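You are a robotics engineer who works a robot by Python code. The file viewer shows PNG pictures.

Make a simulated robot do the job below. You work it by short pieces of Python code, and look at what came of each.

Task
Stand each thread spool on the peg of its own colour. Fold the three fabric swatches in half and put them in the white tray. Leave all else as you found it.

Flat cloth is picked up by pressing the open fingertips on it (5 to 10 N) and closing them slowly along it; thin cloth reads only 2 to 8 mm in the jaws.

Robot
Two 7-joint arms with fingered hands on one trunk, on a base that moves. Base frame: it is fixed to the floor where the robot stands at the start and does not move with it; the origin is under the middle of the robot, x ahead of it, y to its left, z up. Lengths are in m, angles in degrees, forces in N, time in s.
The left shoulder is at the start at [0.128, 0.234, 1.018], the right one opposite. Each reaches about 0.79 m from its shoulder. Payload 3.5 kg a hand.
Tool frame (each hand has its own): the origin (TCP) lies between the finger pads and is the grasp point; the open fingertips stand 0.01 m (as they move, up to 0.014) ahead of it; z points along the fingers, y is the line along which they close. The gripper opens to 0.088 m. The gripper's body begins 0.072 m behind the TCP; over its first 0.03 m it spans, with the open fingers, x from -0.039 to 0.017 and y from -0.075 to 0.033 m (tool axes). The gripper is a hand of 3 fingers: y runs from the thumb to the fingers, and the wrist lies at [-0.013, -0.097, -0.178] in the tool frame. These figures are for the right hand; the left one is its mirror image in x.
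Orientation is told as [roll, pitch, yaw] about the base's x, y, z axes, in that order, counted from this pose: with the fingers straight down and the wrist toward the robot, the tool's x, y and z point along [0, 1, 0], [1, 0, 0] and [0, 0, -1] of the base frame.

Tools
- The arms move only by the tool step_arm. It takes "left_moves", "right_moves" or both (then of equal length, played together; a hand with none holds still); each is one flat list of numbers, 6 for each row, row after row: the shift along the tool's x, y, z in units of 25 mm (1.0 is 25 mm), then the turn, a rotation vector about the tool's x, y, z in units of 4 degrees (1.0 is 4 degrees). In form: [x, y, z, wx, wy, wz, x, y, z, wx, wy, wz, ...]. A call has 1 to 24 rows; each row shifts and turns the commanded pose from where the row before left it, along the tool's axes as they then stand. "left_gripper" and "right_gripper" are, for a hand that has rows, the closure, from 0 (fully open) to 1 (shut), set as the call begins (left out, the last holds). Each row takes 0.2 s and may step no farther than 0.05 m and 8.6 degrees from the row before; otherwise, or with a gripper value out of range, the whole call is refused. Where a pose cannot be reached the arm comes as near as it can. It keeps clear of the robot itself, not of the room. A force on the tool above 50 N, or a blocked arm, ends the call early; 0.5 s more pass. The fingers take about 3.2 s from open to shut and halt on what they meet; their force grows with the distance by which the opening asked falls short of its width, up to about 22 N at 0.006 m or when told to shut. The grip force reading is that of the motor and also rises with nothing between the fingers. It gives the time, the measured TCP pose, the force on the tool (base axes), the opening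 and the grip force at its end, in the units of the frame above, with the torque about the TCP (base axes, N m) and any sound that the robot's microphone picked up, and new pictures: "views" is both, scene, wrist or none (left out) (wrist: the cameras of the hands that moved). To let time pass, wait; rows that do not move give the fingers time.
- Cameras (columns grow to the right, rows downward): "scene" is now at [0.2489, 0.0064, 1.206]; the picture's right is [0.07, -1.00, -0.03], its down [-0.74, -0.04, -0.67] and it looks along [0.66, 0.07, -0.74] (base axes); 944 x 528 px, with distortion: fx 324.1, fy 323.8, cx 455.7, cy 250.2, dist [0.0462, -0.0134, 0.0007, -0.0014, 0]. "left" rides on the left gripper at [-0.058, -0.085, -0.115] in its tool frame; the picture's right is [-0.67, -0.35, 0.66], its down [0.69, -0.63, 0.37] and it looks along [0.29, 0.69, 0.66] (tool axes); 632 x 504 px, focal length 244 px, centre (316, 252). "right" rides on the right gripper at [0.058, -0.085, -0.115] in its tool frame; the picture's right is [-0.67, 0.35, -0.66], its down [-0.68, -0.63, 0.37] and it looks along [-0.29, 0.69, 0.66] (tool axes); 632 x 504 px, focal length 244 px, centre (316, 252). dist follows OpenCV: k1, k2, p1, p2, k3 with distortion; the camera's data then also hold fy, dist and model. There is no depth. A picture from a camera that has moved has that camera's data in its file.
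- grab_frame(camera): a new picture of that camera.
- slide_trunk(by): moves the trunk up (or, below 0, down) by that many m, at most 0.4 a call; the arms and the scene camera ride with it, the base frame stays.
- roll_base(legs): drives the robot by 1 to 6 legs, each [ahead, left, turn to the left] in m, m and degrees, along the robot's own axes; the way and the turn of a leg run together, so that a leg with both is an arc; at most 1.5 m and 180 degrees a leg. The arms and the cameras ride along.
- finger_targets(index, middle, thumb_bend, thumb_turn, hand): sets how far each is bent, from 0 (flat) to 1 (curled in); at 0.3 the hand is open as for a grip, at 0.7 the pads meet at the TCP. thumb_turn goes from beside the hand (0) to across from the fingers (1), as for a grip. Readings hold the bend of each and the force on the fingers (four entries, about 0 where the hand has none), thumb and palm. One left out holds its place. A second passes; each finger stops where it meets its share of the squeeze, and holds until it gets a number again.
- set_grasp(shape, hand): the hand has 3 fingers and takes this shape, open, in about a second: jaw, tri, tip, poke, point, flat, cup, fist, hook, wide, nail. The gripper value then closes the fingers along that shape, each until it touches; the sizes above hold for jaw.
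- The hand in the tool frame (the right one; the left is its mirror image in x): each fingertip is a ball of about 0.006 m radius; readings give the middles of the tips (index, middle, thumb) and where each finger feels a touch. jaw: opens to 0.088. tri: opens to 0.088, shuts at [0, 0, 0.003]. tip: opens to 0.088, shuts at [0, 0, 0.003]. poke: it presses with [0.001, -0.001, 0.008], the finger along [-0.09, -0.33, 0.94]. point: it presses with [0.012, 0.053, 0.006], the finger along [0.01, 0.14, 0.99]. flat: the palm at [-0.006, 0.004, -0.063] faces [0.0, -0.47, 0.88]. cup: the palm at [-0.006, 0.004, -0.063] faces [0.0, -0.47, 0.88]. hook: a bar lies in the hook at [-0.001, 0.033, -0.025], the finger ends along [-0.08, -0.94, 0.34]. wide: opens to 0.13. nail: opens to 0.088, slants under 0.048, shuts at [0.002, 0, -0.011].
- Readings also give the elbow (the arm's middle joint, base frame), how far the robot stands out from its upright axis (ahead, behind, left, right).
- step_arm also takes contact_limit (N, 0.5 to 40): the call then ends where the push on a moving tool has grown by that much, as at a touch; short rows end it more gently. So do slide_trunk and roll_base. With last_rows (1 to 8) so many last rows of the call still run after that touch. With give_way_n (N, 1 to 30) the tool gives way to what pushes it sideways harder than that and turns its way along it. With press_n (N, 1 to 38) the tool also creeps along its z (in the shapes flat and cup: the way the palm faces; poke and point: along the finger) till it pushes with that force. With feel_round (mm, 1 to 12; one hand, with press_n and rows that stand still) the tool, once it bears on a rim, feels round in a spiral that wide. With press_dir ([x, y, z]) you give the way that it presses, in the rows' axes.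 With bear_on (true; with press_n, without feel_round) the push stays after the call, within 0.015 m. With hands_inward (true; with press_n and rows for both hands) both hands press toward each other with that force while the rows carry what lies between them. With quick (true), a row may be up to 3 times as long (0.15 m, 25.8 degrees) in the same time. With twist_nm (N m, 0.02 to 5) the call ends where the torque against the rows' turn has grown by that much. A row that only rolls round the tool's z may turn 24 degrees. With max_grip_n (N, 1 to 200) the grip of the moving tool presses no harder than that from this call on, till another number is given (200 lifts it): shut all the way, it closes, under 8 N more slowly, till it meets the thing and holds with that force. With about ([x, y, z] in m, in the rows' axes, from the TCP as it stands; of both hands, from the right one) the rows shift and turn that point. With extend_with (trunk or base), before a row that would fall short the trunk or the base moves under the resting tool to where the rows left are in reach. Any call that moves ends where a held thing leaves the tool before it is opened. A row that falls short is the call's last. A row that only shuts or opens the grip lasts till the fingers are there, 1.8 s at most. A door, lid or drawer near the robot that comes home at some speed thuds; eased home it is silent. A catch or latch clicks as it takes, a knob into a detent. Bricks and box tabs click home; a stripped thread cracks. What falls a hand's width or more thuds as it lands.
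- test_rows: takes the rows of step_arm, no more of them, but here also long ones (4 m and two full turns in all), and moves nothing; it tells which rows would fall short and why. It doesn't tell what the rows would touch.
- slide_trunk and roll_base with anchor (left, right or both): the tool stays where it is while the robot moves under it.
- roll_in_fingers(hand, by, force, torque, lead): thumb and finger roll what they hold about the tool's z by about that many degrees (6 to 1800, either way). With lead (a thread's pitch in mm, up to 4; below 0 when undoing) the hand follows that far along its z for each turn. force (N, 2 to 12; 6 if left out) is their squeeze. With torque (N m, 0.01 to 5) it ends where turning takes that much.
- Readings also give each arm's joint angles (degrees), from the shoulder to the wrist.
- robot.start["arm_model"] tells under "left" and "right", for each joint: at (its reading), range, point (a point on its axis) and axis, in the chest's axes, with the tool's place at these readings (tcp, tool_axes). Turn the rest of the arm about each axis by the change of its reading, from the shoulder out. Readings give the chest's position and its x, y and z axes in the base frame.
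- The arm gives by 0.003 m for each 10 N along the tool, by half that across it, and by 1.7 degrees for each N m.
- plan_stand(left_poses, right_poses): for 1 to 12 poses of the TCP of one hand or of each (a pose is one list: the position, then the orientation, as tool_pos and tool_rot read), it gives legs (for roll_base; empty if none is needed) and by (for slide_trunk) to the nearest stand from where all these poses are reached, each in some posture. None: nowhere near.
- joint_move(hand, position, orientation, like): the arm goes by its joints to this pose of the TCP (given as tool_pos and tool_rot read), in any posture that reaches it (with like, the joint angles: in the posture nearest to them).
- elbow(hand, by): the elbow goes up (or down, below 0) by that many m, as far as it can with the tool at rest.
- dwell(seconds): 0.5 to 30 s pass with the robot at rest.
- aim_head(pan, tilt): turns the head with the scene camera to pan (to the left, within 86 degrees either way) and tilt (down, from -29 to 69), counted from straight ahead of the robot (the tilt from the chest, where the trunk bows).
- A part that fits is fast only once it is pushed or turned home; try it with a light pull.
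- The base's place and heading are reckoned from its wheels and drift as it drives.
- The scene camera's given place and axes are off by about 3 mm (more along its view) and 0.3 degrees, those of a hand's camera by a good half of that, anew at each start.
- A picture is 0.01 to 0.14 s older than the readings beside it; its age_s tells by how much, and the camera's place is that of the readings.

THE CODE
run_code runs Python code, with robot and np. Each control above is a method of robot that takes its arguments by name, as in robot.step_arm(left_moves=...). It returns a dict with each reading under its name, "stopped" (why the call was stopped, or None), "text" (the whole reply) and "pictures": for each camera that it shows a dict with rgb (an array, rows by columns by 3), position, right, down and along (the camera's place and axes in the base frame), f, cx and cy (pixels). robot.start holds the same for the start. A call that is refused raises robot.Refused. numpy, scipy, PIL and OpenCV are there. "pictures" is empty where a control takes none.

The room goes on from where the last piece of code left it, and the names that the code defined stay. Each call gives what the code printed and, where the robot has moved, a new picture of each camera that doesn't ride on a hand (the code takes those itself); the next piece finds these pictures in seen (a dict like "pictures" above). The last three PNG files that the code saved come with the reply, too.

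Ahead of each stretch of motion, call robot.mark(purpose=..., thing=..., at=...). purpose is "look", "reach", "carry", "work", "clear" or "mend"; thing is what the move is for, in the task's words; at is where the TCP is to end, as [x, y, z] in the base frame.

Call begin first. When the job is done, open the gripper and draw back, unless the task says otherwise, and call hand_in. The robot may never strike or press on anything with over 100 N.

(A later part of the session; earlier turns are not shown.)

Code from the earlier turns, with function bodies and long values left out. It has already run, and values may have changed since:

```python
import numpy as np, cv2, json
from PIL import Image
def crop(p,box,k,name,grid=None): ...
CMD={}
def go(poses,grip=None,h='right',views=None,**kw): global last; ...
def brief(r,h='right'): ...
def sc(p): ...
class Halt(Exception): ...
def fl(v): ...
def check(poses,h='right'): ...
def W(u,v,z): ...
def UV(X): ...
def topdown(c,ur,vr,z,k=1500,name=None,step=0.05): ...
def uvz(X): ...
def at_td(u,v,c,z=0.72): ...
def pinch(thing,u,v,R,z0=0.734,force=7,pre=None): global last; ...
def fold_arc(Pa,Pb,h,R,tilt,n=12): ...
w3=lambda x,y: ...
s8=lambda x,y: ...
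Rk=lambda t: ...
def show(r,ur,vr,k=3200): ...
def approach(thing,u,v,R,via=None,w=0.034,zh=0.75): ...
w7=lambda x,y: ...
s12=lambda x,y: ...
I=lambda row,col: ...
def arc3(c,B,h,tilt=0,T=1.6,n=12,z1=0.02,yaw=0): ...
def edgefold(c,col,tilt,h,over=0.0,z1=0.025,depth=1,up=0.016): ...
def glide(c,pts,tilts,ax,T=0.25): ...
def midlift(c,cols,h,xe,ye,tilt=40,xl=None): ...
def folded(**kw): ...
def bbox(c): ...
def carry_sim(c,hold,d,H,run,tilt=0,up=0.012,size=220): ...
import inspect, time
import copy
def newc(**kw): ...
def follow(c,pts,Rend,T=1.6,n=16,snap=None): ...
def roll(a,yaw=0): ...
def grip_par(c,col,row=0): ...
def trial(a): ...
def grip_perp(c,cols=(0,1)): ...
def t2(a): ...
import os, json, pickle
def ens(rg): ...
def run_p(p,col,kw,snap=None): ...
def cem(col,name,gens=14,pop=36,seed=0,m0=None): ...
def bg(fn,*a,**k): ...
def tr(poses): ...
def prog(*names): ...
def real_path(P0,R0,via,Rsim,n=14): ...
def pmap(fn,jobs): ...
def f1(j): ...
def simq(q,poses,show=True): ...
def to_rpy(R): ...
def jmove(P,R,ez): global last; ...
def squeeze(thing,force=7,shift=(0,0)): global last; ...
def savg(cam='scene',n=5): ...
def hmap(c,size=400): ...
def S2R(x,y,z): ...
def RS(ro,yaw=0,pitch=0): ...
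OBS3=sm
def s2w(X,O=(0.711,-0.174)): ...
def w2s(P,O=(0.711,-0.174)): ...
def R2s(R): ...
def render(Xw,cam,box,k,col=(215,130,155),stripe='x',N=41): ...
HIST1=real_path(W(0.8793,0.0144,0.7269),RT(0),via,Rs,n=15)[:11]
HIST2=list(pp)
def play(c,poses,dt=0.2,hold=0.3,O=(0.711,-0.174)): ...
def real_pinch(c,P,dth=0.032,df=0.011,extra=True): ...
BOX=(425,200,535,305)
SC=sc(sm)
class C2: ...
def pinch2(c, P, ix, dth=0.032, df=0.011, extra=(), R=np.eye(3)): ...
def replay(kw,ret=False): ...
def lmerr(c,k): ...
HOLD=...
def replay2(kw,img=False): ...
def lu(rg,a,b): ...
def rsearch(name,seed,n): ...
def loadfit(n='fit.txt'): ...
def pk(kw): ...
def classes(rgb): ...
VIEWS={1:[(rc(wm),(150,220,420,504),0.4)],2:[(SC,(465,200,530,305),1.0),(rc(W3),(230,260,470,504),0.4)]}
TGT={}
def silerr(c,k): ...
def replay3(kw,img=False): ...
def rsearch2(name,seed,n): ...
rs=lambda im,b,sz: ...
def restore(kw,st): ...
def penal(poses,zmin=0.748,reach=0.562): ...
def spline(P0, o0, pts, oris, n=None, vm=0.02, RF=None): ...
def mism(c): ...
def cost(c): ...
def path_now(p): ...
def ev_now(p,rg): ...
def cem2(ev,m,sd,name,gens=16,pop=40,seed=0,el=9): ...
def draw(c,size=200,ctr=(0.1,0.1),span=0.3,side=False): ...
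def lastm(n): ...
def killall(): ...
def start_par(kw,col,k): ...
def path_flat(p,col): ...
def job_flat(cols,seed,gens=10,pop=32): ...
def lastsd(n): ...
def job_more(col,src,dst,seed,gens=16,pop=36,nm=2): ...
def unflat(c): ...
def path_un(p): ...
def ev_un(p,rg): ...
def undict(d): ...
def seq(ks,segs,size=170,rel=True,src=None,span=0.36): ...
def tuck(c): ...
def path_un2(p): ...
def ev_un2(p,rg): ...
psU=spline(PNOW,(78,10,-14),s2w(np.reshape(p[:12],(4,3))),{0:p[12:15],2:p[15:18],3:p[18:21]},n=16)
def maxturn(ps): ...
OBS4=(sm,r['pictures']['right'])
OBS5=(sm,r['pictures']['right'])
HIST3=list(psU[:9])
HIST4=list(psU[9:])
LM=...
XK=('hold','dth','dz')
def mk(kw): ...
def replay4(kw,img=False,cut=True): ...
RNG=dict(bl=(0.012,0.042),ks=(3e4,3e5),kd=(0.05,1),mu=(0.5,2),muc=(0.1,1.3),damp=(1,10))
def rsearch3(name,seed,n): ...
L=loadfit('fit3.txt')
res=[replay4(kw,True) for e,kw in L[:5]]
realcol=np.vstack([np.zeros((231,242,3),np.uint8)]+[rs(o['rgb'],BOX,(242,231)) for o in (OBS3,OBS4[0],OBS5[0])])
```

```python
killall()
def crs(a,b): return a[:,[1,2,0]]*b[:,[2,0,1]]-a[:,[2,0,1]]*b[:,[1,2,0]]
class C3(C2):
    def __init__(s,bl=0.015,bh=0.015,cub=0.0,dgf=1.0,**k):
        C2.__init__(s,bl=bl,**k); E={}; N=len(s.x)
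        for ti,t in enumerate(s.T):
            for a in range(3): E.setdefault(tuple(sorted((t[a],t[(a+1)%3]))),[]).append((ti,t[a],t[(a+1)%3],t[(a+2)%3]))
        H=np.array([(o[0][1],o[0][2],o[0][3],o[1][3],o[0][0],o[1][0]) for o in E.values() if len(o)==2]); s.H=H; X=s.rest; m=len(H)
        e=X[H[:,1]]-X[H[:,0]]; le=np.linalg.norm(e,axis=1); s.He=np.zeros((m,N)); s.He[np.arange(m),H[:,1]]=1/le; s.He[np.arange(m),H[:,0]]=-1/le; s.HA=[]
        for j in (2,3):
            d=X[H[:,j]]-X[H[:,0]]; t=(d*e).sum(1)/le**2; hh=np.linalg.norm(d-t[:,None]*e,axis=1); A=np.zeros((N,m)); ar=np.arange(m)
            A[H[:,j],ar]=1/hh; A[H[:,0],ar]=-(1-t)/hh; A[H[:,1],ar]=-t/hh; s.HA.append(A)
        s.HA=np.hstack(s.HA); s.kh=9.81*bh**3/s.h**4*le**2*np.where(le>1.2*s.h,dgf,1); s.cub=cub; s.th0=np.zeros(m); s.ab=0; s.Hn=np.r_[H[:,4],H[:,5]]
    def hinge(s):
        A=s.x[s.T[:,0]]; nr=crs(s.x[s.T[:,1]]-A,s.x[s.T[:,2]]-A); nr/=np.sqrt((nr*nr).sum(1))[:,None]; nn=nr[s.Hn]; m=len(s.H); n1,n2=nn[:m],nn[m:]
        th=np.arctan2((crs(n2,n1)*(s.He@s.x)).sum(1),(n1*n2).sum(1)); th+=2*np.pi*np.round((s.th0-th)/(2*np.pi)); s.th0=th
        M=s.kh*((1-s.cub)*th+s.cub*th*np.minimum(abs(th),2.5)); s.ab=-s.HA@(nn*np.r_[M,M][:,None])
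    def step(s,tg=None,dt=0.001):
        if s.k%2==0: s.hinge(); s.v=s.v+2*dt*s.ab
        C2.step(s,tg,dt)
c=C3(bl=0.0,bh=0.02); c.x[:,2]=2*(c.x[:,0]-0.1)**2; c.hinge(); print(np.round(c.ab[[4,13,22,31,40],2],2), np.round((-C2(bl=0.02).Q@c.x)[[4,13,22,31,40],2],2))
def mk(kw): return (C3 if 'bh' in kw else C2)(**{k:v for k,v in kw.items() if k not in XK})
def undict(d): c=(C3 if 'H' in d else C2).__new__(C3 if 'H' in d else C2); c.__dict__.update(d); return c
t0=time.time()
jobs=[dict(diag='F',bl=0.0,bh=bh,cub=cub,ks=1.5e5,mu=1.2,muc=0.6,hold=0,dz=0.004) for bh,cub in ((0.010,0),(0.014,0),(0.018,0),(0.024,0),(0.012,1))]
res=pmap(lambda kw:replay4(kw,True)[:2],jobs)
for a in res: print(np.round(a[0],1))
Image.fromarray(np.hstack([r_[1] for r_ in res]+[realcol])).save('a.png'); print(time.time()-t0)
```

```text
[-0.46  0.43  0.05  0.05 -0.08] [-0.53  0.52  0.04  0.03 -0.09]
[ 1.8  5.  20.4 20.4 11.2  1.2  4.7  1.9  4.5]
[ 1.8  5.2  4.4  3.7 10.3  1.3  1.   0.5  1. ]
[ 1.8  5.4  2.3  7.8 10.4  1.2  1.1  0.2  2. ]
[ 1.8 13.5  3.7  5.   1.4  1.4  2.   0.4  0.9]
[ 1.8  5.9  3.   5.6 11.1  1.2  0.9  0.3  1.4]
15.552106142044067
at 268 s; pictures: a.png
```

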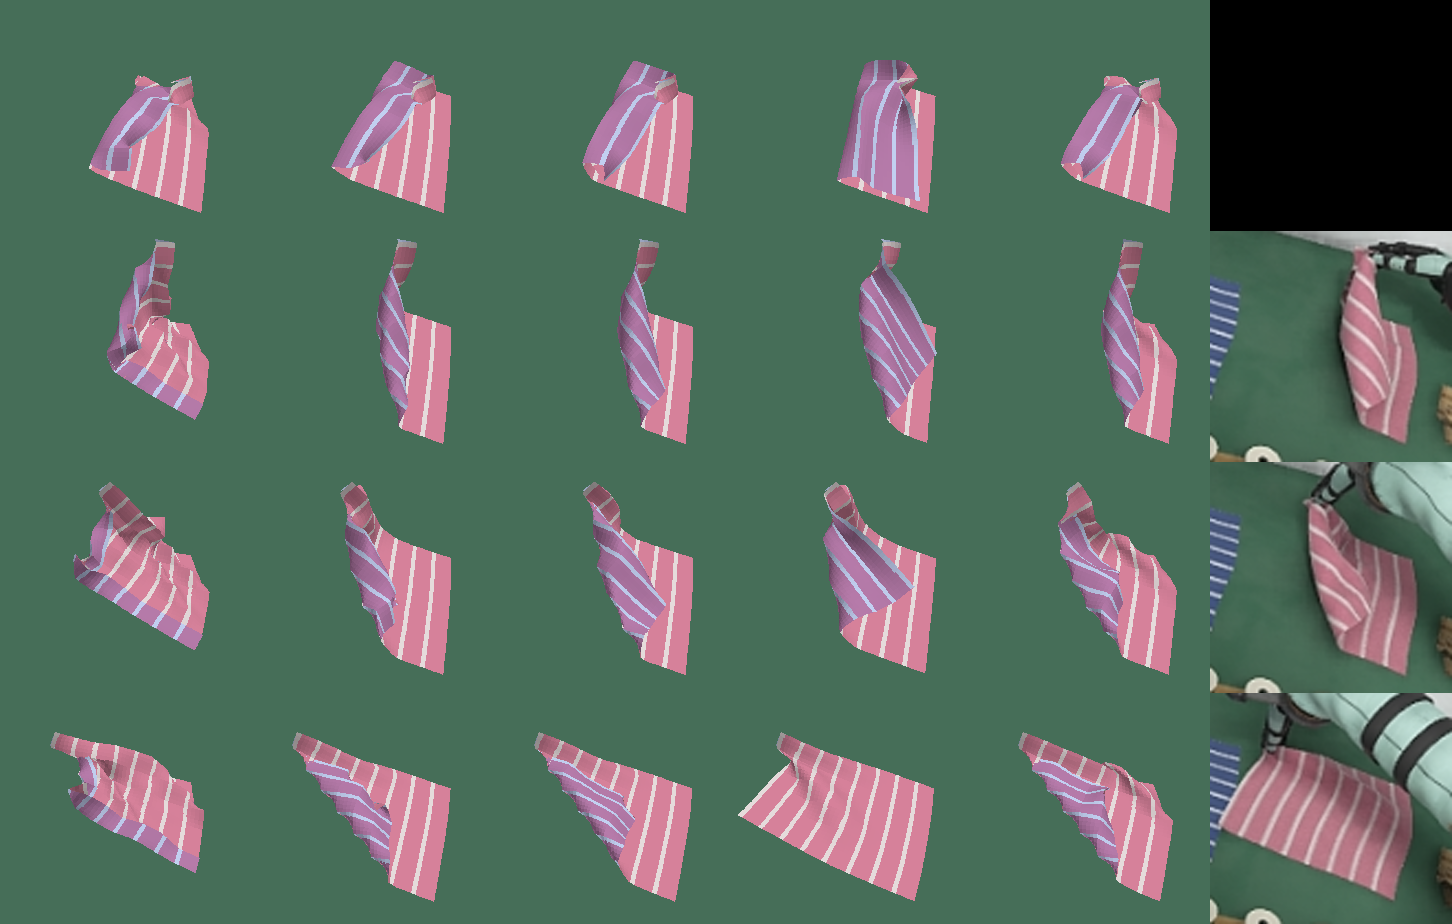

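```python
RNG=dict(bh=(0.012,0.028),bl=(0.004,0.022),dgf=(0.3,2.0),ks=(5e4,2.8e5),kd=(0.3,1),mu=(0.6,2),muc=(0.1,1.3),damp=(1,10))
def rsearch4(name,seed,n):
    rg=np.random.default_rng(seed)
    for i in range(n):
        L=loadfit(name) if os.path.exists(name) else []
        if len(L)>110 and rg.random()<0.85:
            kw=dict(L[int(rg.integers(14))][1]); kw['seed']=int(rg.integers(99))
            for k,(lo,hi) in RNG.items(): kw[k]=float(np.clip(kw[k]*np.exp(rg.normal(0,0.06 if k=='bh' else 0.15)),lo,hi))
            kw['dz']=float(np.clip(kw['dz']+rg.normal(0,0.002),0,0.014))
            if rg.random()<0.15: kw['hold']=int(rg.integers(7))
        else:
            kw={k:lu(rg,*v) for k,v in RNG.items()}; kw.update(bh=lu(rg,0.016,0.026),diag=str(rg.choice(list('FFFFFAB'))),hold=int(rg.choice([0,0,0,1,2,4,6,6])),seed=int(rg.integers(99)),dz=float(rg.uniform(0,0.01)),cub=float(rg.choice([0,0,0.4])))
        try: e=replay4(kw)
        except Exception: continue
        with open(name,'a') as f: f.write(json.dumps([e,kw])+'\n')
pids=[bg(rsearch4,'fit4.txt',s_,400) for s_ in (7,8)]
time.sleep(295); L=loadfit('fit4.txt'); print(len(L))
for e,kw in L[:6]: print(np.round(e,1),pk(kw))
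```

```text
166
[1.8 7.1 3.2 5.8 0.8 1.2 1.3 0.2 1.3] {'bh': 0.0206, 'bl': 0.0111, 'dgf': 0.545, 'ks': 206000.0, 'kd': 0.69, 'mu': 0.891, 'muc': 0.156, 'damp': 1.63, 'diag': 'F', 'hold': 1, 'seed': 52, 'dz': 0.00628, 'cub': 0.4}
[1.8 5.3 3.3 6.8 0.8 1.2 2.1 0.4 1.5] {'bh': 0.0181, 'bl': 0.0182, 'dgf': 1.43, 'ks': 146000.0, 'kd': 0.801, 'mu': 0.756, 'muc': 0.61, 'damp': 1.17, 'diag': 'F', 'hold': 1, 'seed': 40, 'dz': 0.0, 'cub': 0.0}
[2.3 5.5 4.3 6.4 1.7 1.4 2.  0.4 1.4] {'bh': 0.0187, 'bl': 0.0107, 'dgf': 1.8, 'ks': 174000.0, 'kd': 0.33, 'mu': 0.915, 'muc': 0.526, 'damp': 2.45, 'diag': 'F', 'hold': 1, 'seed': 55, 'dz': 0.00747, 'cub': 0.0}
[1.9 9.7 3.4 6.2 0.9 1.2 1.9 0.2 1.5] {'bh': 0.0198, 'bl': 0.0112, 'dgf': 0.671, 'ks': 202000.0, 'kd': 0.77, 'mu': 0.852, 'muc': 0.168, 'damp': 1.15, 'diag': 'F', 'hold': 1, 'seed': 28, 'dz': 0.00739, 'cub': 0.4}
[1.9 8.5 3.6 8.  0.9 1.3 1.6 0.3 1.6] {'bh': 0.0195, 'bl': 0.00511, 'dgf': 1.77, 'ks': 184000.0, 'kd': 0.937, 'mu': 1.1, 'muc': 0.144, 'damp': 1.0, 'diag': 'F', 'hold': 1, 'seed': 84, 'dz': 0.00977, 'cub': 0.0}
[ 2.  10.1  3.9  5.6  0.8  1.2  2.3  0.3  2.2] {'bh': 0.02, 'bl': 0.00674, 'dgf': 1.52, 'ks': 280000.0, 'kd': 0.937, 'mu': 1.09, 'muc': 0.139, 'damp': 1.17, 'diag': 'F', 'hold': 1, 'seed': 35, 'dz': 0.00785, 'cub': 0.0}
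at 268 s; pictures: none, as the robot has not moved
```

```python
time.sleep(295); print(len(loadfit('fit4.txt')))
```

```text
316
at 268 s; pictures: none, as the robot has not moved
```

```python
time.sleep(295); print(len(loadfit('fit4.txt')))
```

```text
464
at 268 s; pictures: none, as the robot has not moved
```

```python
time.sleep(200); killall(); L=loadfit('fit4.txt'); print(len(L))
for e,kw in L[:16]: print(np.round(e,1),pk(kw))
res=pmap(lambda kw:replay4(kw,True)[:2],[kw for e,kw in L[:5]])
Image.fromarray(np.hstack([r_[1] for r_ in res]+[realcol])).save('a.png')
```

```text
559
[1.8 2.8 2.8 3.6 1.5 1.3 1.4 0.2 1.1] {'bh': 0.0219, 'bl': 0.00625, 'dgf': 1.39, 'ks': 165000.0, 'kd': 0.795, 'mu': 1.12, 'muc': 0.158, 'damp': 1.53, 'diag': 'F', 'hold': 1, 'seed': 94, 'dz': 0.00529, 'cub': 0.0}
[1.9 3.8 3.  2.6 0.8 1.1 2.2 0.3 1.2] {'bh': 0.0195, 'bl': 0.00489, 'dgf': 1.48, 'ks': 156000.0, 'kd': 0.928, 'mu': 1.2, 'muc': 0.174, 'damp': 1.0, 'diag': 'F', 'hold': 1, 'seed': 29, 'dz': 0.0, 'cub': 0.0}
[1.9 4.5 3.  2.7 0.8 1.3 1.9 0.3 1.1] {'bh': 0.0192, 'bl': 0.00511, 'dgf': 1.51, 'ks': 167000.0, 'kd': 0.821, 'mu': 1.25, 'muc': 0.166, 'damp': 1.05, 'diag': 'F', 'hold': 1, 'seed': 39, 'dz': 0.00285, 'cub': 0.0}
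[1.8 7.6 2.4 3.6 0.9 1.1 1.  0.2 1.1] {'bh': 0.0184, 'bl': 0.00493, 'dgf': 1.88, 'ks': 164000.0, 'kd': 1.0, 'mu': 1.15, 'muc': 0.186, 'damp': 1.32, 'diag': 'F', 'hold': 1, 'seed': 61, 'dz': 0.00594, 'cub': 0.0}
[1.9 4.6 2.9 5.1 1.4 1.3 0.9 0.4 1.3] {'bh': 0.0249, 'bl': 0.0129, 'dgf': 0.503, 'ks': 165000.0, 'kd': 0.594, 'mu': 0.984, 'muc': 0.176, 'damp': 2.89, 'diag': 'F', 'hold': 1, 'seed': 9, 'dz': 0.00695, 'cub': 0.4}
[2.  4.7 2.9 4.9 1.5 1.4 0.9 0.5 1.2] {'bh': 0.0257, 'bl': 0.00989, 'dgf': 0.502, 'ks': 129000.0, 'kd': 0.685, 'mu': 0.985, 'muc': 0.21, 'damp': 2.87, 'diag': 'F', 'hold': 1, 'seed': 96, 'dz': 0.0085, 'cub': 0.4}
[2.  5.4 2.8 4.3 1.5 1.3 0.7 0.6 1.2] {'bh': 0.0278, 'bl': 0.0112, 'dgf': 0.432, 'ks': 118000.0, 'kd': 0.72, 'mu': 0.897, 'muc': 0.199, 'damp': 2.48, 'diag': 'F', 'hold': 1, 'seed': 16, 'dz': 0.00798, 'cub': 0.4}
[1.8 5.3 2.6 6.2 0.9 1.  1.3 0.1 1. ] {'bh': 0.0244, 'bl': 0.0098, 'dgf': 0.617, 'ks': 199000.0, 'kd': 0.602, 'mu': 1.13, 'muc': 0.101, 'damp': 1.22, 'diag': 'F', 'hold': 1, 'seed': 5, 'dz': 0.0, 'cub': 0.4}
[1.8 7.4 2.4 4.6 0.9 1.1 0.9 0.2 0.9] {'bh': 0.0204, 'bl': 0.00627, 'dgf': 1.2, 'ks': 171000.0, 'kd': 0.786, 'mu': 1.15, 'muc': 0.148, 'damp': 1.35, 'diag': 'F', 'hold': 1, 'seed': 36, 'dz': 0.00481, 'cub': 0.0}
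[1.8 9.7 2.5 1.9 1.2 1.  1.1 0.3 0.8] {'bh': 0.0202, 'bl': 0.00646, 'dgf': 1.61, 'ks': 161000.0, 'kd': 1.0, 'mu': 1.18, 'muc': 0.146, 'damp': 1.1, 'diag': 'F', 'hold': 1, 'seed': 67, 'dz': 0.00351, 'cub': 0.0}
[1.9 7.5 2.6 3.9 1.2 1.2 0.9 0.2 1. ] {'bh': 0.0213, 'bl': 0.00619, 'dgf': 1.14, 'ks': 137000.0, 'kd': 1.0, 'mu': 1.23, 'muc': 0.151, 'damp': 1.25, 'diag': 'F', 'hold': 1, 'seed': 44, 'dz': 0.00621, 'cub': 0.0}
[1.8 7.1 2.8 4.5 0.8 1.2 1.  0.3 1. ] {'bh': 0.0235, 'bl': 0.00807, 'dgf': 0.471, 'ks': 203000.0, 'kd': 0.662, 'mu': 1.18, 'muc': 0.2, 'damp': 1.41, 'diag': 'F', 'hold': 1, 'seed': 44, 'dz': 0.00616, 'cub': 0.4}
[1.8 7.7 4.3 2.3 0.8 1.  1.2 0.6 1.1] {'bh': 0.021, 'bl': 0.011, 'dgf': 0.581, 'ks': 266000.0, 'kd': 0.598, 'mu': 1.06, 'muc': 0.16, 'damp': 1.88, 'diag': 'F', 'hold': 1, 'seed': 81, 'dz': 0.0, 'cub': 0.4}
[1.9 4.8 2.8 6.6 1.2 1.3 1.  0.2 1. ] {'bh': 0.0252, 'bl': 0.00957, 'dgf': 0.5, 'ks': 161000.0, 'kd': 0.771, 'mu': 1.19, 'muc': 0.158, 'damp': 1.57, 'diag': 'F', 'hold': 1, 'seed': 85, 'dz': 0.00452, 'cub': 0.4}
[2.  4.8 3.  5.2 1.5 1.4 0.9 0.6 1.3] {'bh': 0.0255, 'bl': 0.0128, 'dgf': 0.461, 'ks': 146000.0, 'kd': 0.663, 'mu': 1.01, 'muc': 0.162, 'damp': 2.78, 'diag': 'F', 'hold': 1, 'seed': 79, 'dz': 0.01, 'cub': 0.4}
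[ 1.9 10.1  3.1  2.1  0.9  0.9  1.   0.5  0.7] {'bh': 0.0215, 'bl': 0.00992, 'dgf': 0.594, 'ks': 220000.0, 'kd': 0.546, 'mu': 1.07, 'muc': 0.14, 'damp': 1.6, 'diag': 'F', 'hold': 1, 'seed': 89, 'dz': 0.0011, 'cub': 0.4}
at 268 s; pictures: a.png
```

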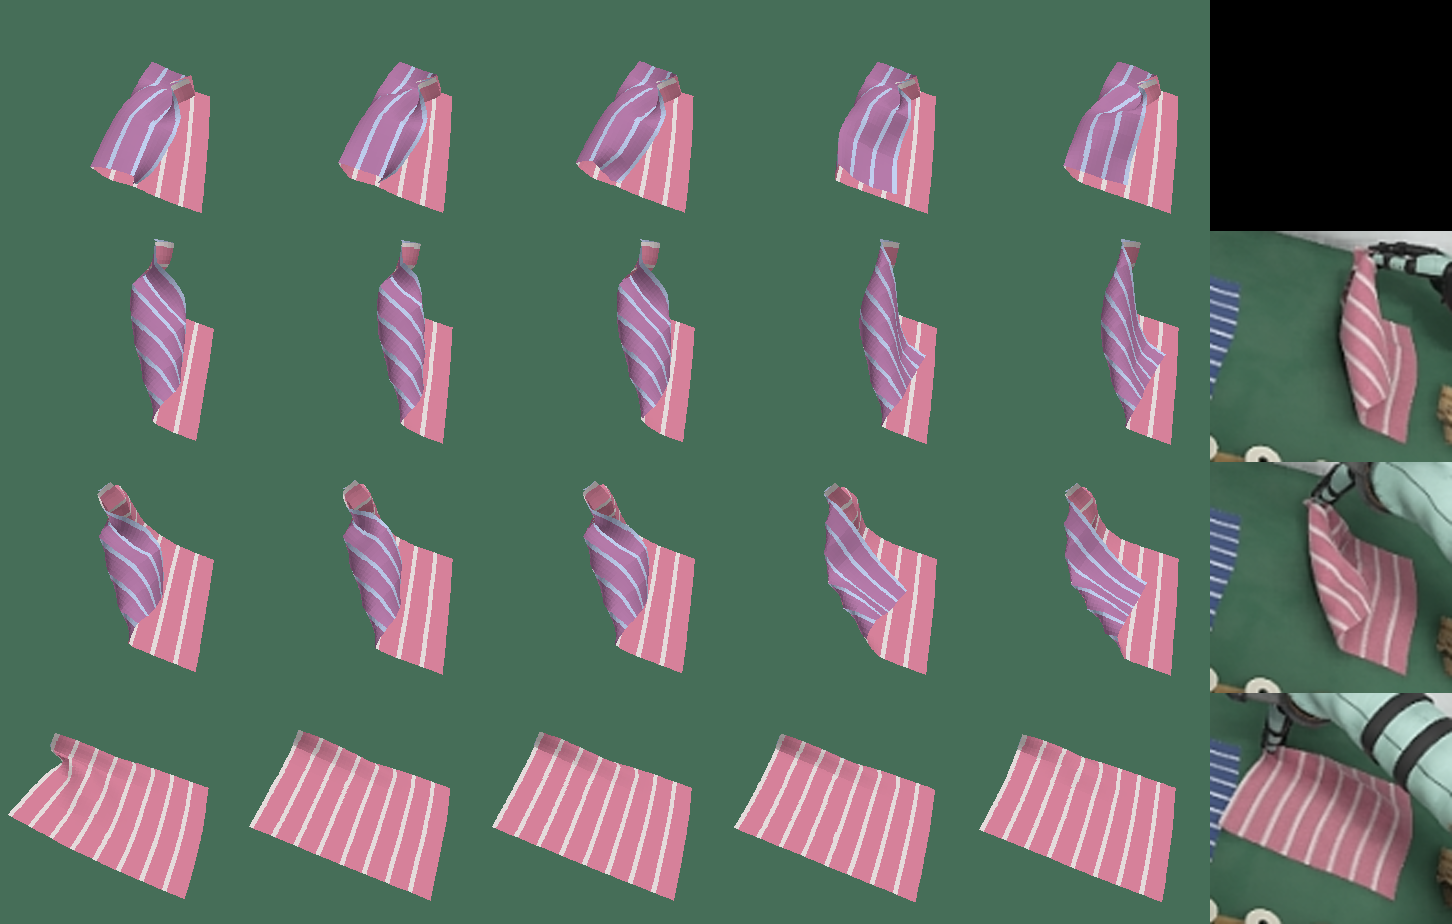

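```python
killall(); print(uvz(CMD['right'][0]))
L=loadfit('fit4.txt'); ENS=[kw for e,kw in L if e[4]<1.3][:18]
CS=[undict(d) for d in pmap(lambda kw:replay4(kw,True)[2].__dict__,ENS)]
for k,c in enumerate(CS):
    if k%3==2: c.muc=0.4
PNOW=CMD['right'][0].copy()
def path_p(p): return spline(PNOW,(3,0,0),s2w(np.reshape(p[:12],(4,3))),{1:p[12:15],3:p[15:18]},n=12)
def release(c,t=0.7): c.settle(t)
def ev_p(p,rg,nm=1):
    ps=path_p(p); pe=penal(ps); out=[]
    if pe>0.02: return 200+pe*1000
    for k in rg.choice(len(CS),nm,replace=False):
        c=copy.deepcopy(CS[k]); play(c,ps,dt=0.18,hold=0.2); release(c); out.append(cost(c))
    return np.mean(out)+pe*2000
sd_=[0.012,0.015,0.014, 0.015,0.02,0.014, 0.015,0.02,0.012, 0.014,0.018,0.008, 14,15,8,10,15,8]
mA=[0.172,0.160,0.06, 0.11,0.135,0.06, 0.035,0.135,0.048, 0.028,0.148,0.035, 25,12,5, 50,5,-5]
mB=[0.160,0.165,0.06, 0.10,0.15,0.07, 0.05,0.15,0.055, 0.022,0.165,0.04, 32,5,-5, 60,10,-10]
pids=[bg(cem2,ev_p,mA,sd_,'pA.txt',gens=14,pop=36,seed=11,el=9),bg(cem2,ev_p,mB,sd_,'pB.txt',gens=14,pop=36,seed=12,el=9)]
time.sleep(240); prog('pA.txt','pB.txt')
```

```text
[0.891  0.014  0.7375]
pA.txt [(0, 52, 20), (1, 37, 13), (2, 51, 10), (3, 32, 7), (4, 42, 9)]
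    [0.1773, 0.1661, 0.0618, 0.1189, 0.1377, 0.0536, 0.0403, 0.1419, 0.0413, 0.0306, 0.1381, 0.0412, 30.3381, 22.9949, 3.9586, 52.901, 6.6412, 0.0907] 
    [0.0096, 0.0199, 0.011, 0.0108, 0.0165, 0.0073, 0.0133, 0.0129, 0.01, 0.0065, 0.0126, 0.0053, 10.8483, 9.6858, 9.0092, 8.9747, 11.0316, 5.5255]
pB.txt [(0, 88, 48), (1, 74, 29), (2, 65, 32), (3, 57, 36), (4, 55, 20)]
    [0.1658, 0.167, 0.0572, 0.0937, 0.1394, 0.0589, 0.0469, 0.1489, 0.0537, 0.0182, 0.1341, 0.0401, 38.2545, 11.9416, -7.7874, 49.1771, 6.1387, -6.353] 
    [0.0129, 0.014, 0.0138, 0.0116, 0.014, 0.0115, 0.0124, 0.012, 0.0087, 0.0108, 0.0142, 0.0064, 11.9169, 10.9718, 5.8786, 6.8037, 8.5051, 6.0228]
at 268 s; pictures: none, as the robot has not moved
```

```python
time.sleep(290); prog('pA.txt','pB.txt')
```

```text
pA.txt [(0, 52, 20), (1, 37, 13), (2, 51, 10), (3, 32, 7), (4, 42, 9), (5, 25, 2), (6, 29, 4), (7, 36, 4), (8, 26, 3), (9, 21, 3)]
    [0.1794, 0.1773, 0.0649, 0.1133, 0.1332, 0.0627, 0.0552, 0.1386, 0.0376, 0.0346, 0.1415, 0.0425, 32.6233, 18.7802, -0.5684, 50.3123, 1.0861, -2.2655] 
    [0.0064, 0.0147, 0.0095, 0.0073, 0.0143, 0.0061, 0.0095, 0.0142, 0.0093, 0.0059, 0.0057, 0.0032, 7.7996, 5.4669, 7.7588, 7.1983, 6.9377, 5.7265]
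pB.txt [(0, 88, 48), (1, 74, 29), (2, 65, 32), (3, 57, 36), (4, 55, 20), (5, 47, 4), (6, 53, 20), (7, 36, 9), (8, 37, 8), (9, 15, 2)]
    [0.1677, 0.1639, 0.0651, 0.0882, 0.1265, 0.0592, 0.0464, 0.1413, 0.0489, 0.0316, 0.1265, 0.0384, 45.442, 15.4271, -8.7818, 49.3893, 8.1204, -8.5248] 
    [0.0097, 0.011, 0.0079, 0.0112, 0.0147, 0.0076, 0.0103, 0.0093, 0.0063, 0.007, 0.0097, 0.0053, 10.8029, 8.6048, 5.5386, 4.967, 6.4459, 4.622]
at 268 s; pictures: none, as the robot has not moved
```

```python
time.sleep(60); prog('pA.txt','pB.txt'); killall()
def test_p(p,ks,size=150):
    ps=path_p(np.array(p))
    def one(k):
        c=copy.deepcopy(CS[k]); play(c,ps,dt=0.2,hold=0.5); a=draw(c,size); c.settle(0.9); return np.vstack([a,draw(c,size)]),mism(c)
    res=pmap(one,list(ks)); return [a for a,_ in res],np.array([m for _,m in res])
ims=[]
pa,pb=np.array(lastm('pA.txt')),np.array(lastm('pB.txt'))
for nm,p in (('A',pa),('B',pb),('mid',(pa+pb)/2)):
    a,m=test_p(p,range(18)); print(nm,m[:,0].round(),m[:,1].round(),m[:,3].round()); ims.append(np.hstack(a[::2]))
Image.fromarray(np.vstack(ims)).save('a.png')
```

```text
pA.txt [(0, 52, 20), (1, 37, 13), (2, 51, 10), (3, 32, 7), (4, 42, 9), (5, 25, 2), (6, 29, 4), (7, 36, 4), (8, 26, 3), (9, 21, 3), (10, 28, 2), (11, 23, 2), (12, 20, 3), (13, 18, 2)]
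    [0.1808, 0.1728, 0.0594, 0.1171, 0.1381, 0.0612, 0.0534, 0.1386, 0.0415, 0.0334, 0.1447, 0.0426, 33.7426, 19.5148, -1.9441, 53.2296, 4.1778, -4.7738] 
    [0.0035, 0.0141, 0.0095, 0.0068, 0.0126, 0.0045, 0.0084, 0.0123, 0.0081, 0.0042, 0.0046, 0.0025, 6.7284, 4.2753, 6.9647, 5.0423, 5.7002, 5.048]
pB.txt [(0, 88, 48), (1, 74, 29), (2, 65, 32), (3, 57, 36), (4, 55, 20), (5, 47, 4), (6, 53, 20), (7, 36, 9), (8, 37, 8), (9, 15, 2), (10, 32, 9), (11, 21, 2), (12, 10, 2), (13, 23, 2)]
    [0.1686, 0.1704, 0.0606, 0.0874, 0.1148, 0.0583, 0.0494, 0.1335, 0.0517, 0.0354, 0.1327, 0.0377, 53.4148, 17.2914, -12.5264, 51.5068, 4.0848, -8.2448] 
    [0.0088, 0.0061, 0.0064, 0.0118, 0.0121, 0.005, 0.0104, 0.008, 0.0062, 0.0046, 0.0087, 0.0045, 10.114, 5.3292, 5.3949, 4.7402, 7.4969, 3.5315]
A [ 1.  1.  1. 23.  1.  1.  2. 30.  9. 43. 13. 17.  1.  1. 25. 20.  1. 15.] [ 3.  2.  1. 38.  3.  2.  3. 57. 18. 82. 27. 33.  2.  2. 50. 76.  2. 29.] [ 9.  7.  6. 26.  8.  8. 10. 26. 22. 27. 24. 24.  7.  6. 25. 29.  6. 25.]
B [ 1. 19.  1. 34.  1.  2. 10. 28. 11. 49. 20. 20.  2.  1. 28. 19.  1.  8.] [  2. 112.   2.  62.   2.   4.  18.  55.  22.  92.  35.  40.   3.   2.  80.  35.   1.  14.] [ 6. 27.  7. 27.  8. 11. 22. 25. 40. 27. 36. 24.  9.  6. 34. 42.  6. 20.]
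mid [ 1.  1.  1. 48.  2.  1.  2. 29. 10. 49. 23. 19.  1.  1. 15. 17.  1. 13.] [ 2.  2.  1. 85.  3.  2.  3. 53. 19. 92. 34. 37.  2.  2. 30. 28.  1. 26.] [ 8.  7.  6. 26.  8.  7. 10. 26. 22. 26. 26. 24.  6.  7. 25. 33.  6. 24.]
at 268 s; pictures: a.png
```

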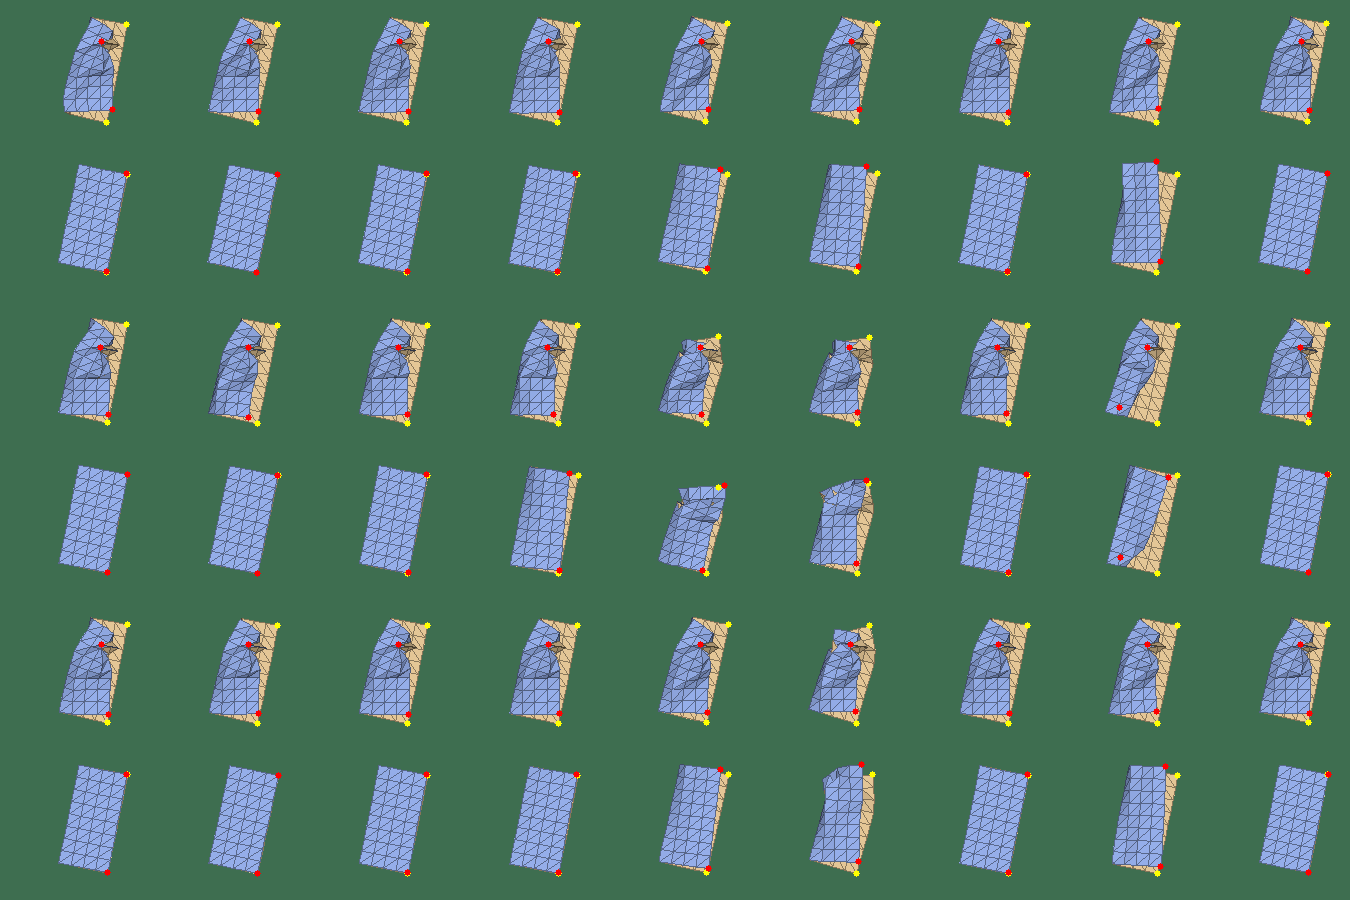

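```python
pf=pa.copy(); pf[1]=0.170; pf[9]=0.030
psF=path_p(pf); mg,er,E,Q,t=check(psF); print(maxturn(psF),mg,er,t,uvz(E[E[:,2].argmin()]),penal(psF))
if maxturn(psF)>8.5 or 'every' not in t: raise Halt('x')
robot.mark(purpose='work',thing='fold pink fabric swatch',at=fl(psF[-1][0]))
r=go(psF,views='both'); brief(r); print(uvz(CMD['right'][0]))
sm=savg(); OBS6=(sm,r['pictures']['right']); crop(sm,(440,205,560,305),9,'b.png',25); crop(r['pictures']['right'],(100,200,470,504),3.3,'a.png',25)
topdown(sc(sm),(0.68,0.95),(-0.22,0.10),0.720,3200,'c.png',step=0.025)
```

```text
6.587407321009367 49.64517887786988 7.014550553232855e-08 every row is in reach [ 0.4672 -0.298   0.8634] 0
t 271.2 stop None pos [0.8666, -0.0366, 0.761] [53.4, 4.7, 2.9] err [-0.4 -0.3 -1.1] F [-0.4, 0.7, -1.8] w 0.0055 gf 21.6 [0.0, 0.1, 0.0, 0.0, 0.0, 0.0] 
   q [-9.4, 52.0, 54.9, 67.6, 111.1, -61.5, 34.1] elb [0.499, -0.234, 0.858] tips [[0.0056, 0.0138, 0.0017], [-0.0106, 0.0124, 0.0027], [-0.0011, 0.0077, -0.0011]]
[ 0.8557 -0.144   0.7621]
at 271 s; pictures: scene, b.png, a.png, c.png
```

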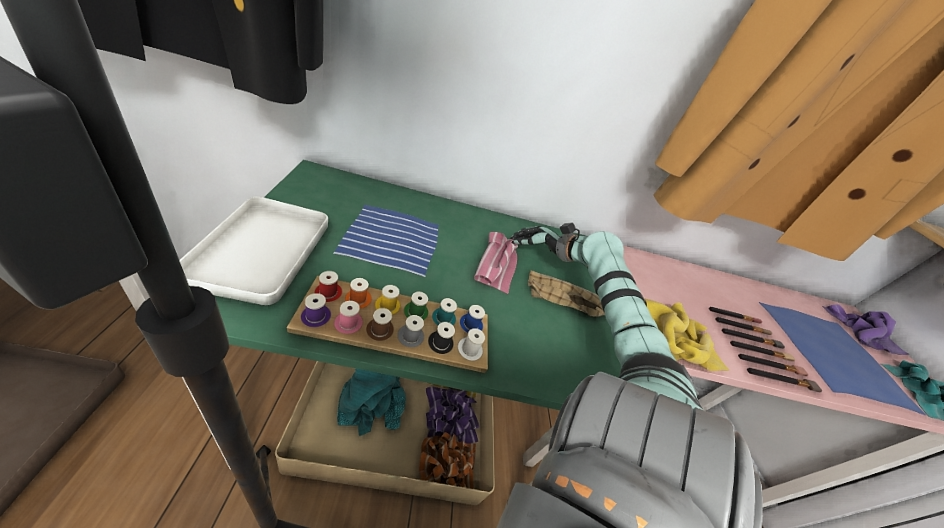

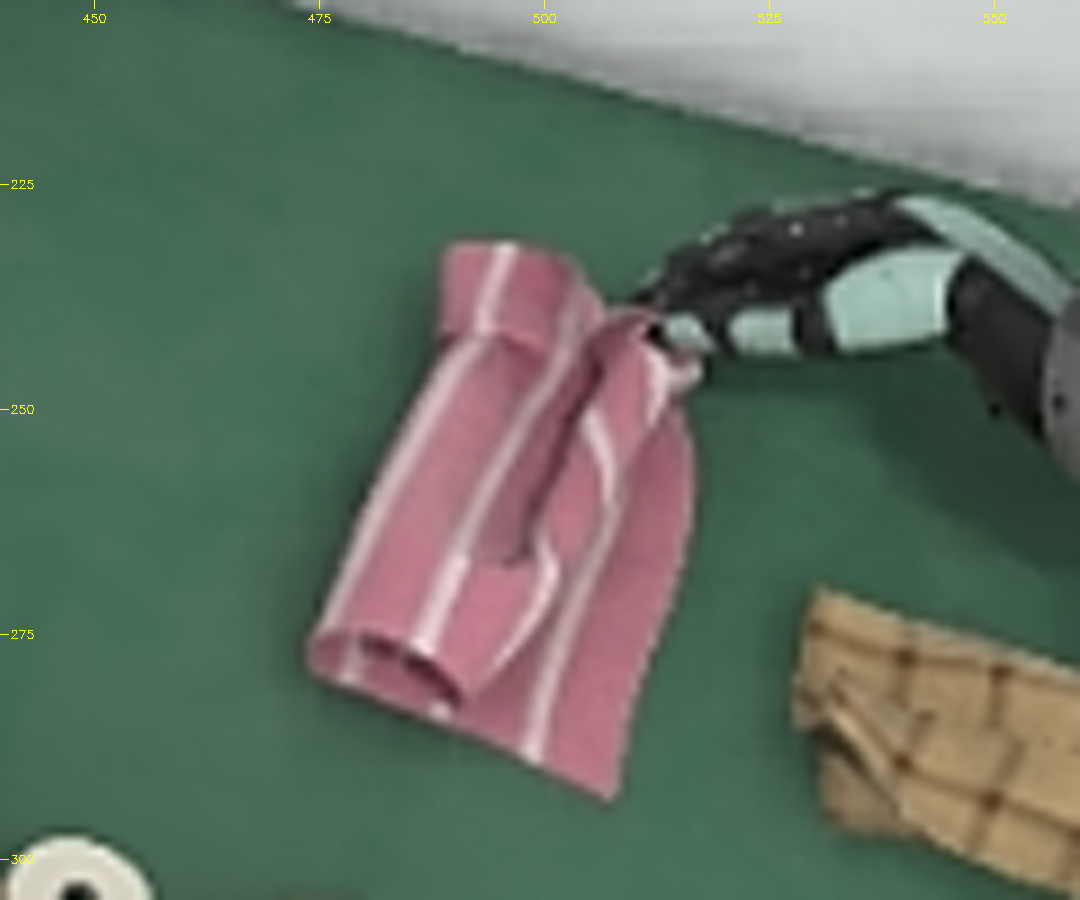

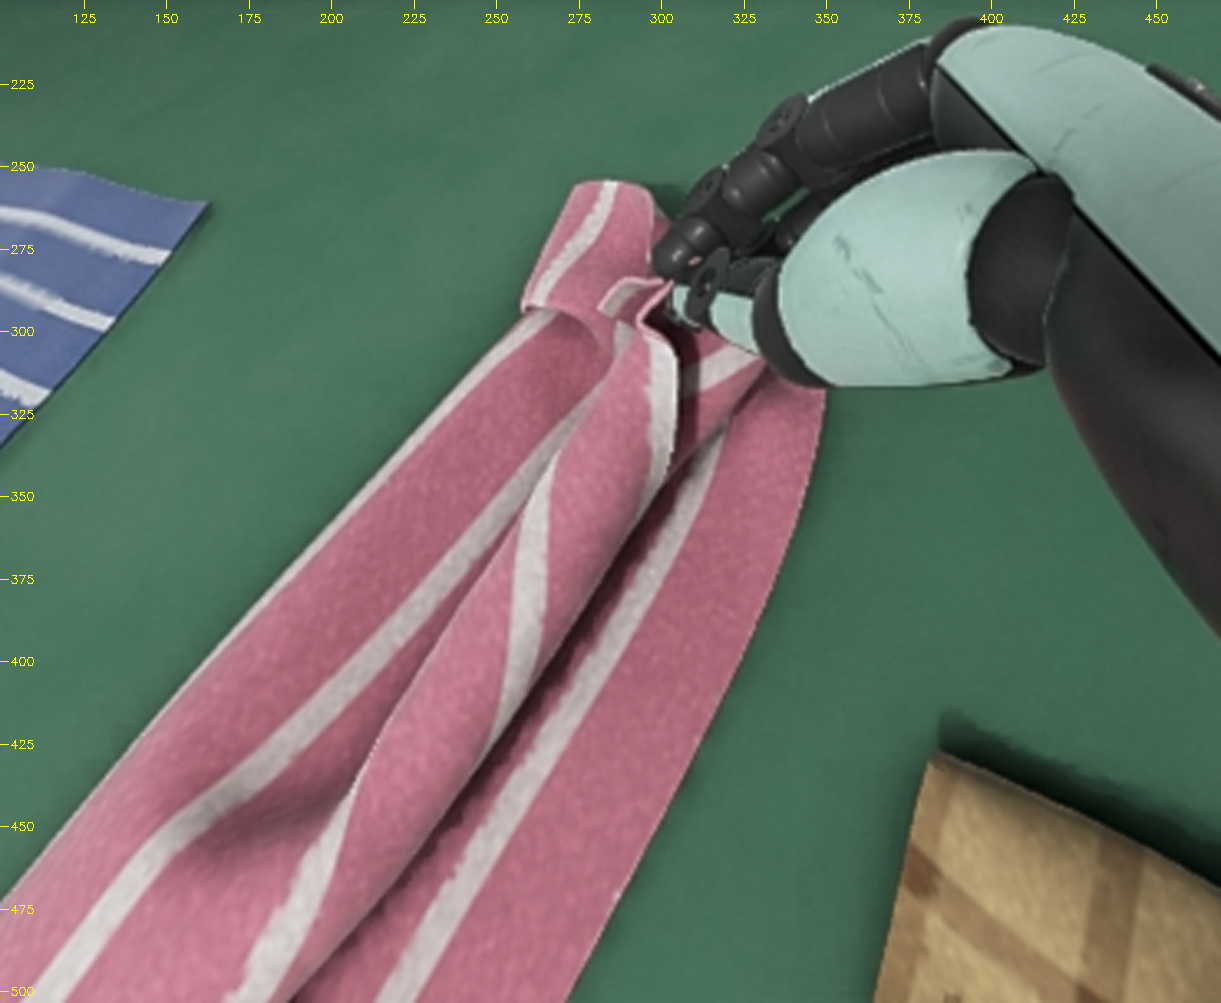

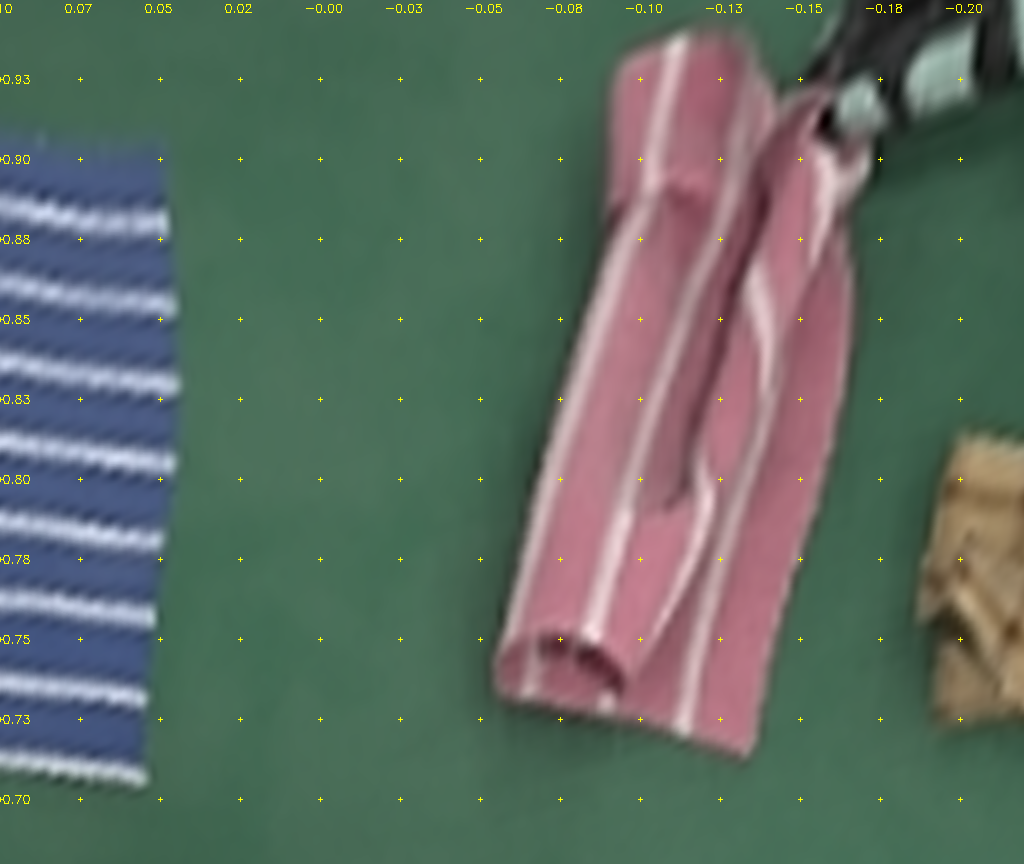

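```python
HIST5=list(psF)
LM.append({(8,8):(507.5,293.1),(6,8):(488.6,283.9),(5,8):(478.1,280.3),(4,8):(475.6,274.3),(3,8):(486.4,276.5),(2,8):(491.7,281.9),(4,0):(495.9,231.7)})
HIST=[HIST1,HIST2,HIST3,HIST4,HIST5]
def replay5(kw,img=False):
    c=mk(kw); dth=kw.get('dth',0.032)
    pinch2(c,w2s(W(0.8793,0.0144,0.7299)),HOLD[0],dth=dth,df=0.043-dth); c.P=c.P+[0,0,kw['dz']]; c.keep(HOLD[kw['hold']]); e=[]; o=[]; se=[]
    for k,H in enumerate(HIST,1):
        play(c,H,hold=0.35); e.append(lmerr(c,k)*(0.6 if k==4 else 1)); se+=silerr(c,k)
        if img: o.append(render(s2w(c.x),SC,BOX,1.9))
        elif e[-1]>(8 if k<4 else 5) and k<5: return e+[12.]*(5-k)+[6.]
    e=e+[12*sum(se)]
    return (e,np.vstack(o),c) if img else e
RNG=dict(bh=(0.012,0.032),bl=(0.004,0.024),dgf=(0.15,2.5),ks=(5e4,2.8e5),kd=(0.1,1),mu=(0.6,2),muc=(0.1,1.5),damp=(1,15),th=(0.002,0.006))
SEED0=[kw for e,kw in loadfit('fit4.txt')[:40]]
def rsearch5(name,seed,n):
    rg=np.random.default_rng(seed)
    for i in range(n):
        L=loadfit(name) if os.path.exists(name) else []; ex=len(L)>160 and rg.random()<0.8
        kw=dict(L[int(rg.integers(14))][1] if ex else SEED0[int(rg.integers(40))]); kw['seed']=int(rg.integers(99)); kw.setdefault('th',0.003); s_=1 if ex else 2
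        for k,(lo,hi) in RNG.items(): kw[k]=float(np.clip(kw[k]*np.exp(s_*rg.normal(0,0.05 if k=='bh' else 0.15)),lo,hi))
        kw['dz']=float(np.clip(kw['dz']+rg.normal(0,0.002),0,0.014))
        if not ex: kw['muc']=lu(rg,0.2,1.5); kw['damp']=lu(rg,1,12); kw['bh']*=rg.uniform(1,1.15)
        if rg.random()<(0.15 if ex else 0.5): kw['hold']=int(rg.choice([0,0,2,4,6,6,1]))
        try: e=replay5(kw)
        except Exception: continue
        with open(name,'a') as f: f.write(json.dumps([e,kw])+'\n')
pids=[bg(rsearch5,'fit5.txt',s_,500) for s_ in (9,10)]
time.sleep(290); L=loadfit('fit5.txt'); print(len(L))
for e,kw in L[:6]: print(np.round(e,1),pk(kw))
```

```text
207
[4.7 4.4 2.4 1.1 2.3 3.8] {'bh': 0.0231, 'bl': 0.012, 'dgf': 0.599, 'ks': 199000.0, 'kd': 0.497, 'mu': 0.714, 'muc': 0.328, 'damp': 1.49, 'diag': 'F', 'hold': 1, 'seed': 15, 'dz': 0.00033, 'cub': 0.4, 'th': 0.0043}
[5.5 2.6 3.8 1.  2.5 4.4] {'bh': 0.0254, 'bl': 0.0127, 'dgf': 0.337, 'ks': 188000.0, 'kd': 0.621, 'mu': 0.889, 'muc': 0.376, 'damp': 3.56, 'diag': 'F', 'hold': 1, 'seed': 98, 'dz': 0.00613, 'cub': 0.4, 'th': 0.00436}
[5.4 4.1 4.3 0.9 2.3 4.7] {'bh': 0.0207, 'bl': 0.024, 'dgf': 0.605, 'ks': 217000.0, 'kd': 0.544, 'mu': 0.906, 'muc': 0.651, 'damp': 6.25, 'diag': 'F', 'hold': 1, 'seed': 70, 'dz': 0.00163, 'cub': 0.4, 'th': 0.0028}
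[5.2 4.2 3.1 1.4 3.1 4.6] {'bh': 0.0233, 'bl': 0.0108, 'dgf': 0.575, 'ks': 151000.0, 'kd': 0.598, 'mu': 1.3, 'muc': 0.937, 'damp': 3.06, 'diag': 'F', 'hold': 1, 'seed': 25, 'dz': 0.0036, 'cub': 0.4, 'th': 0.00423}
[5.9 3.8 2.7 1.1 3.7 4.7] {'bh': 0.0191, 'bl': 0.00519, 'dgf': 2.16, 'ks': 159000.0, 'kd': 1.0, 'mu': 1.36, 'muc': 0.7, 'damp': 6.43, 'diag': 'F', 'hold': 1, 'seed': 47, 'dz': 0.00324, 'cub': 0.0, 'th': 0.00387}
[4.5 2.3 6.3 1.5 3.3 4.2] {'bh': 0.0223, 'bl': 0.00908, 'dgf': 0.413, 'ks': 193000.0, 'kd': 0.674, 'mu': 1.45, 'muc': 1.15, 'damp': 4.48, 'diag': 'F', 'hold': 1, 'seed': 7, 'dz': 0.00583, 'cub': 0.4, 'th': 0.002}
at 271 s; pictures: none, as the robot has not moved
```

```python
time.sleep(295); print(len(loadfit('fit5.txt')))
```

```text
387
at 271 s; pictures: none, as the robot has not moved
```

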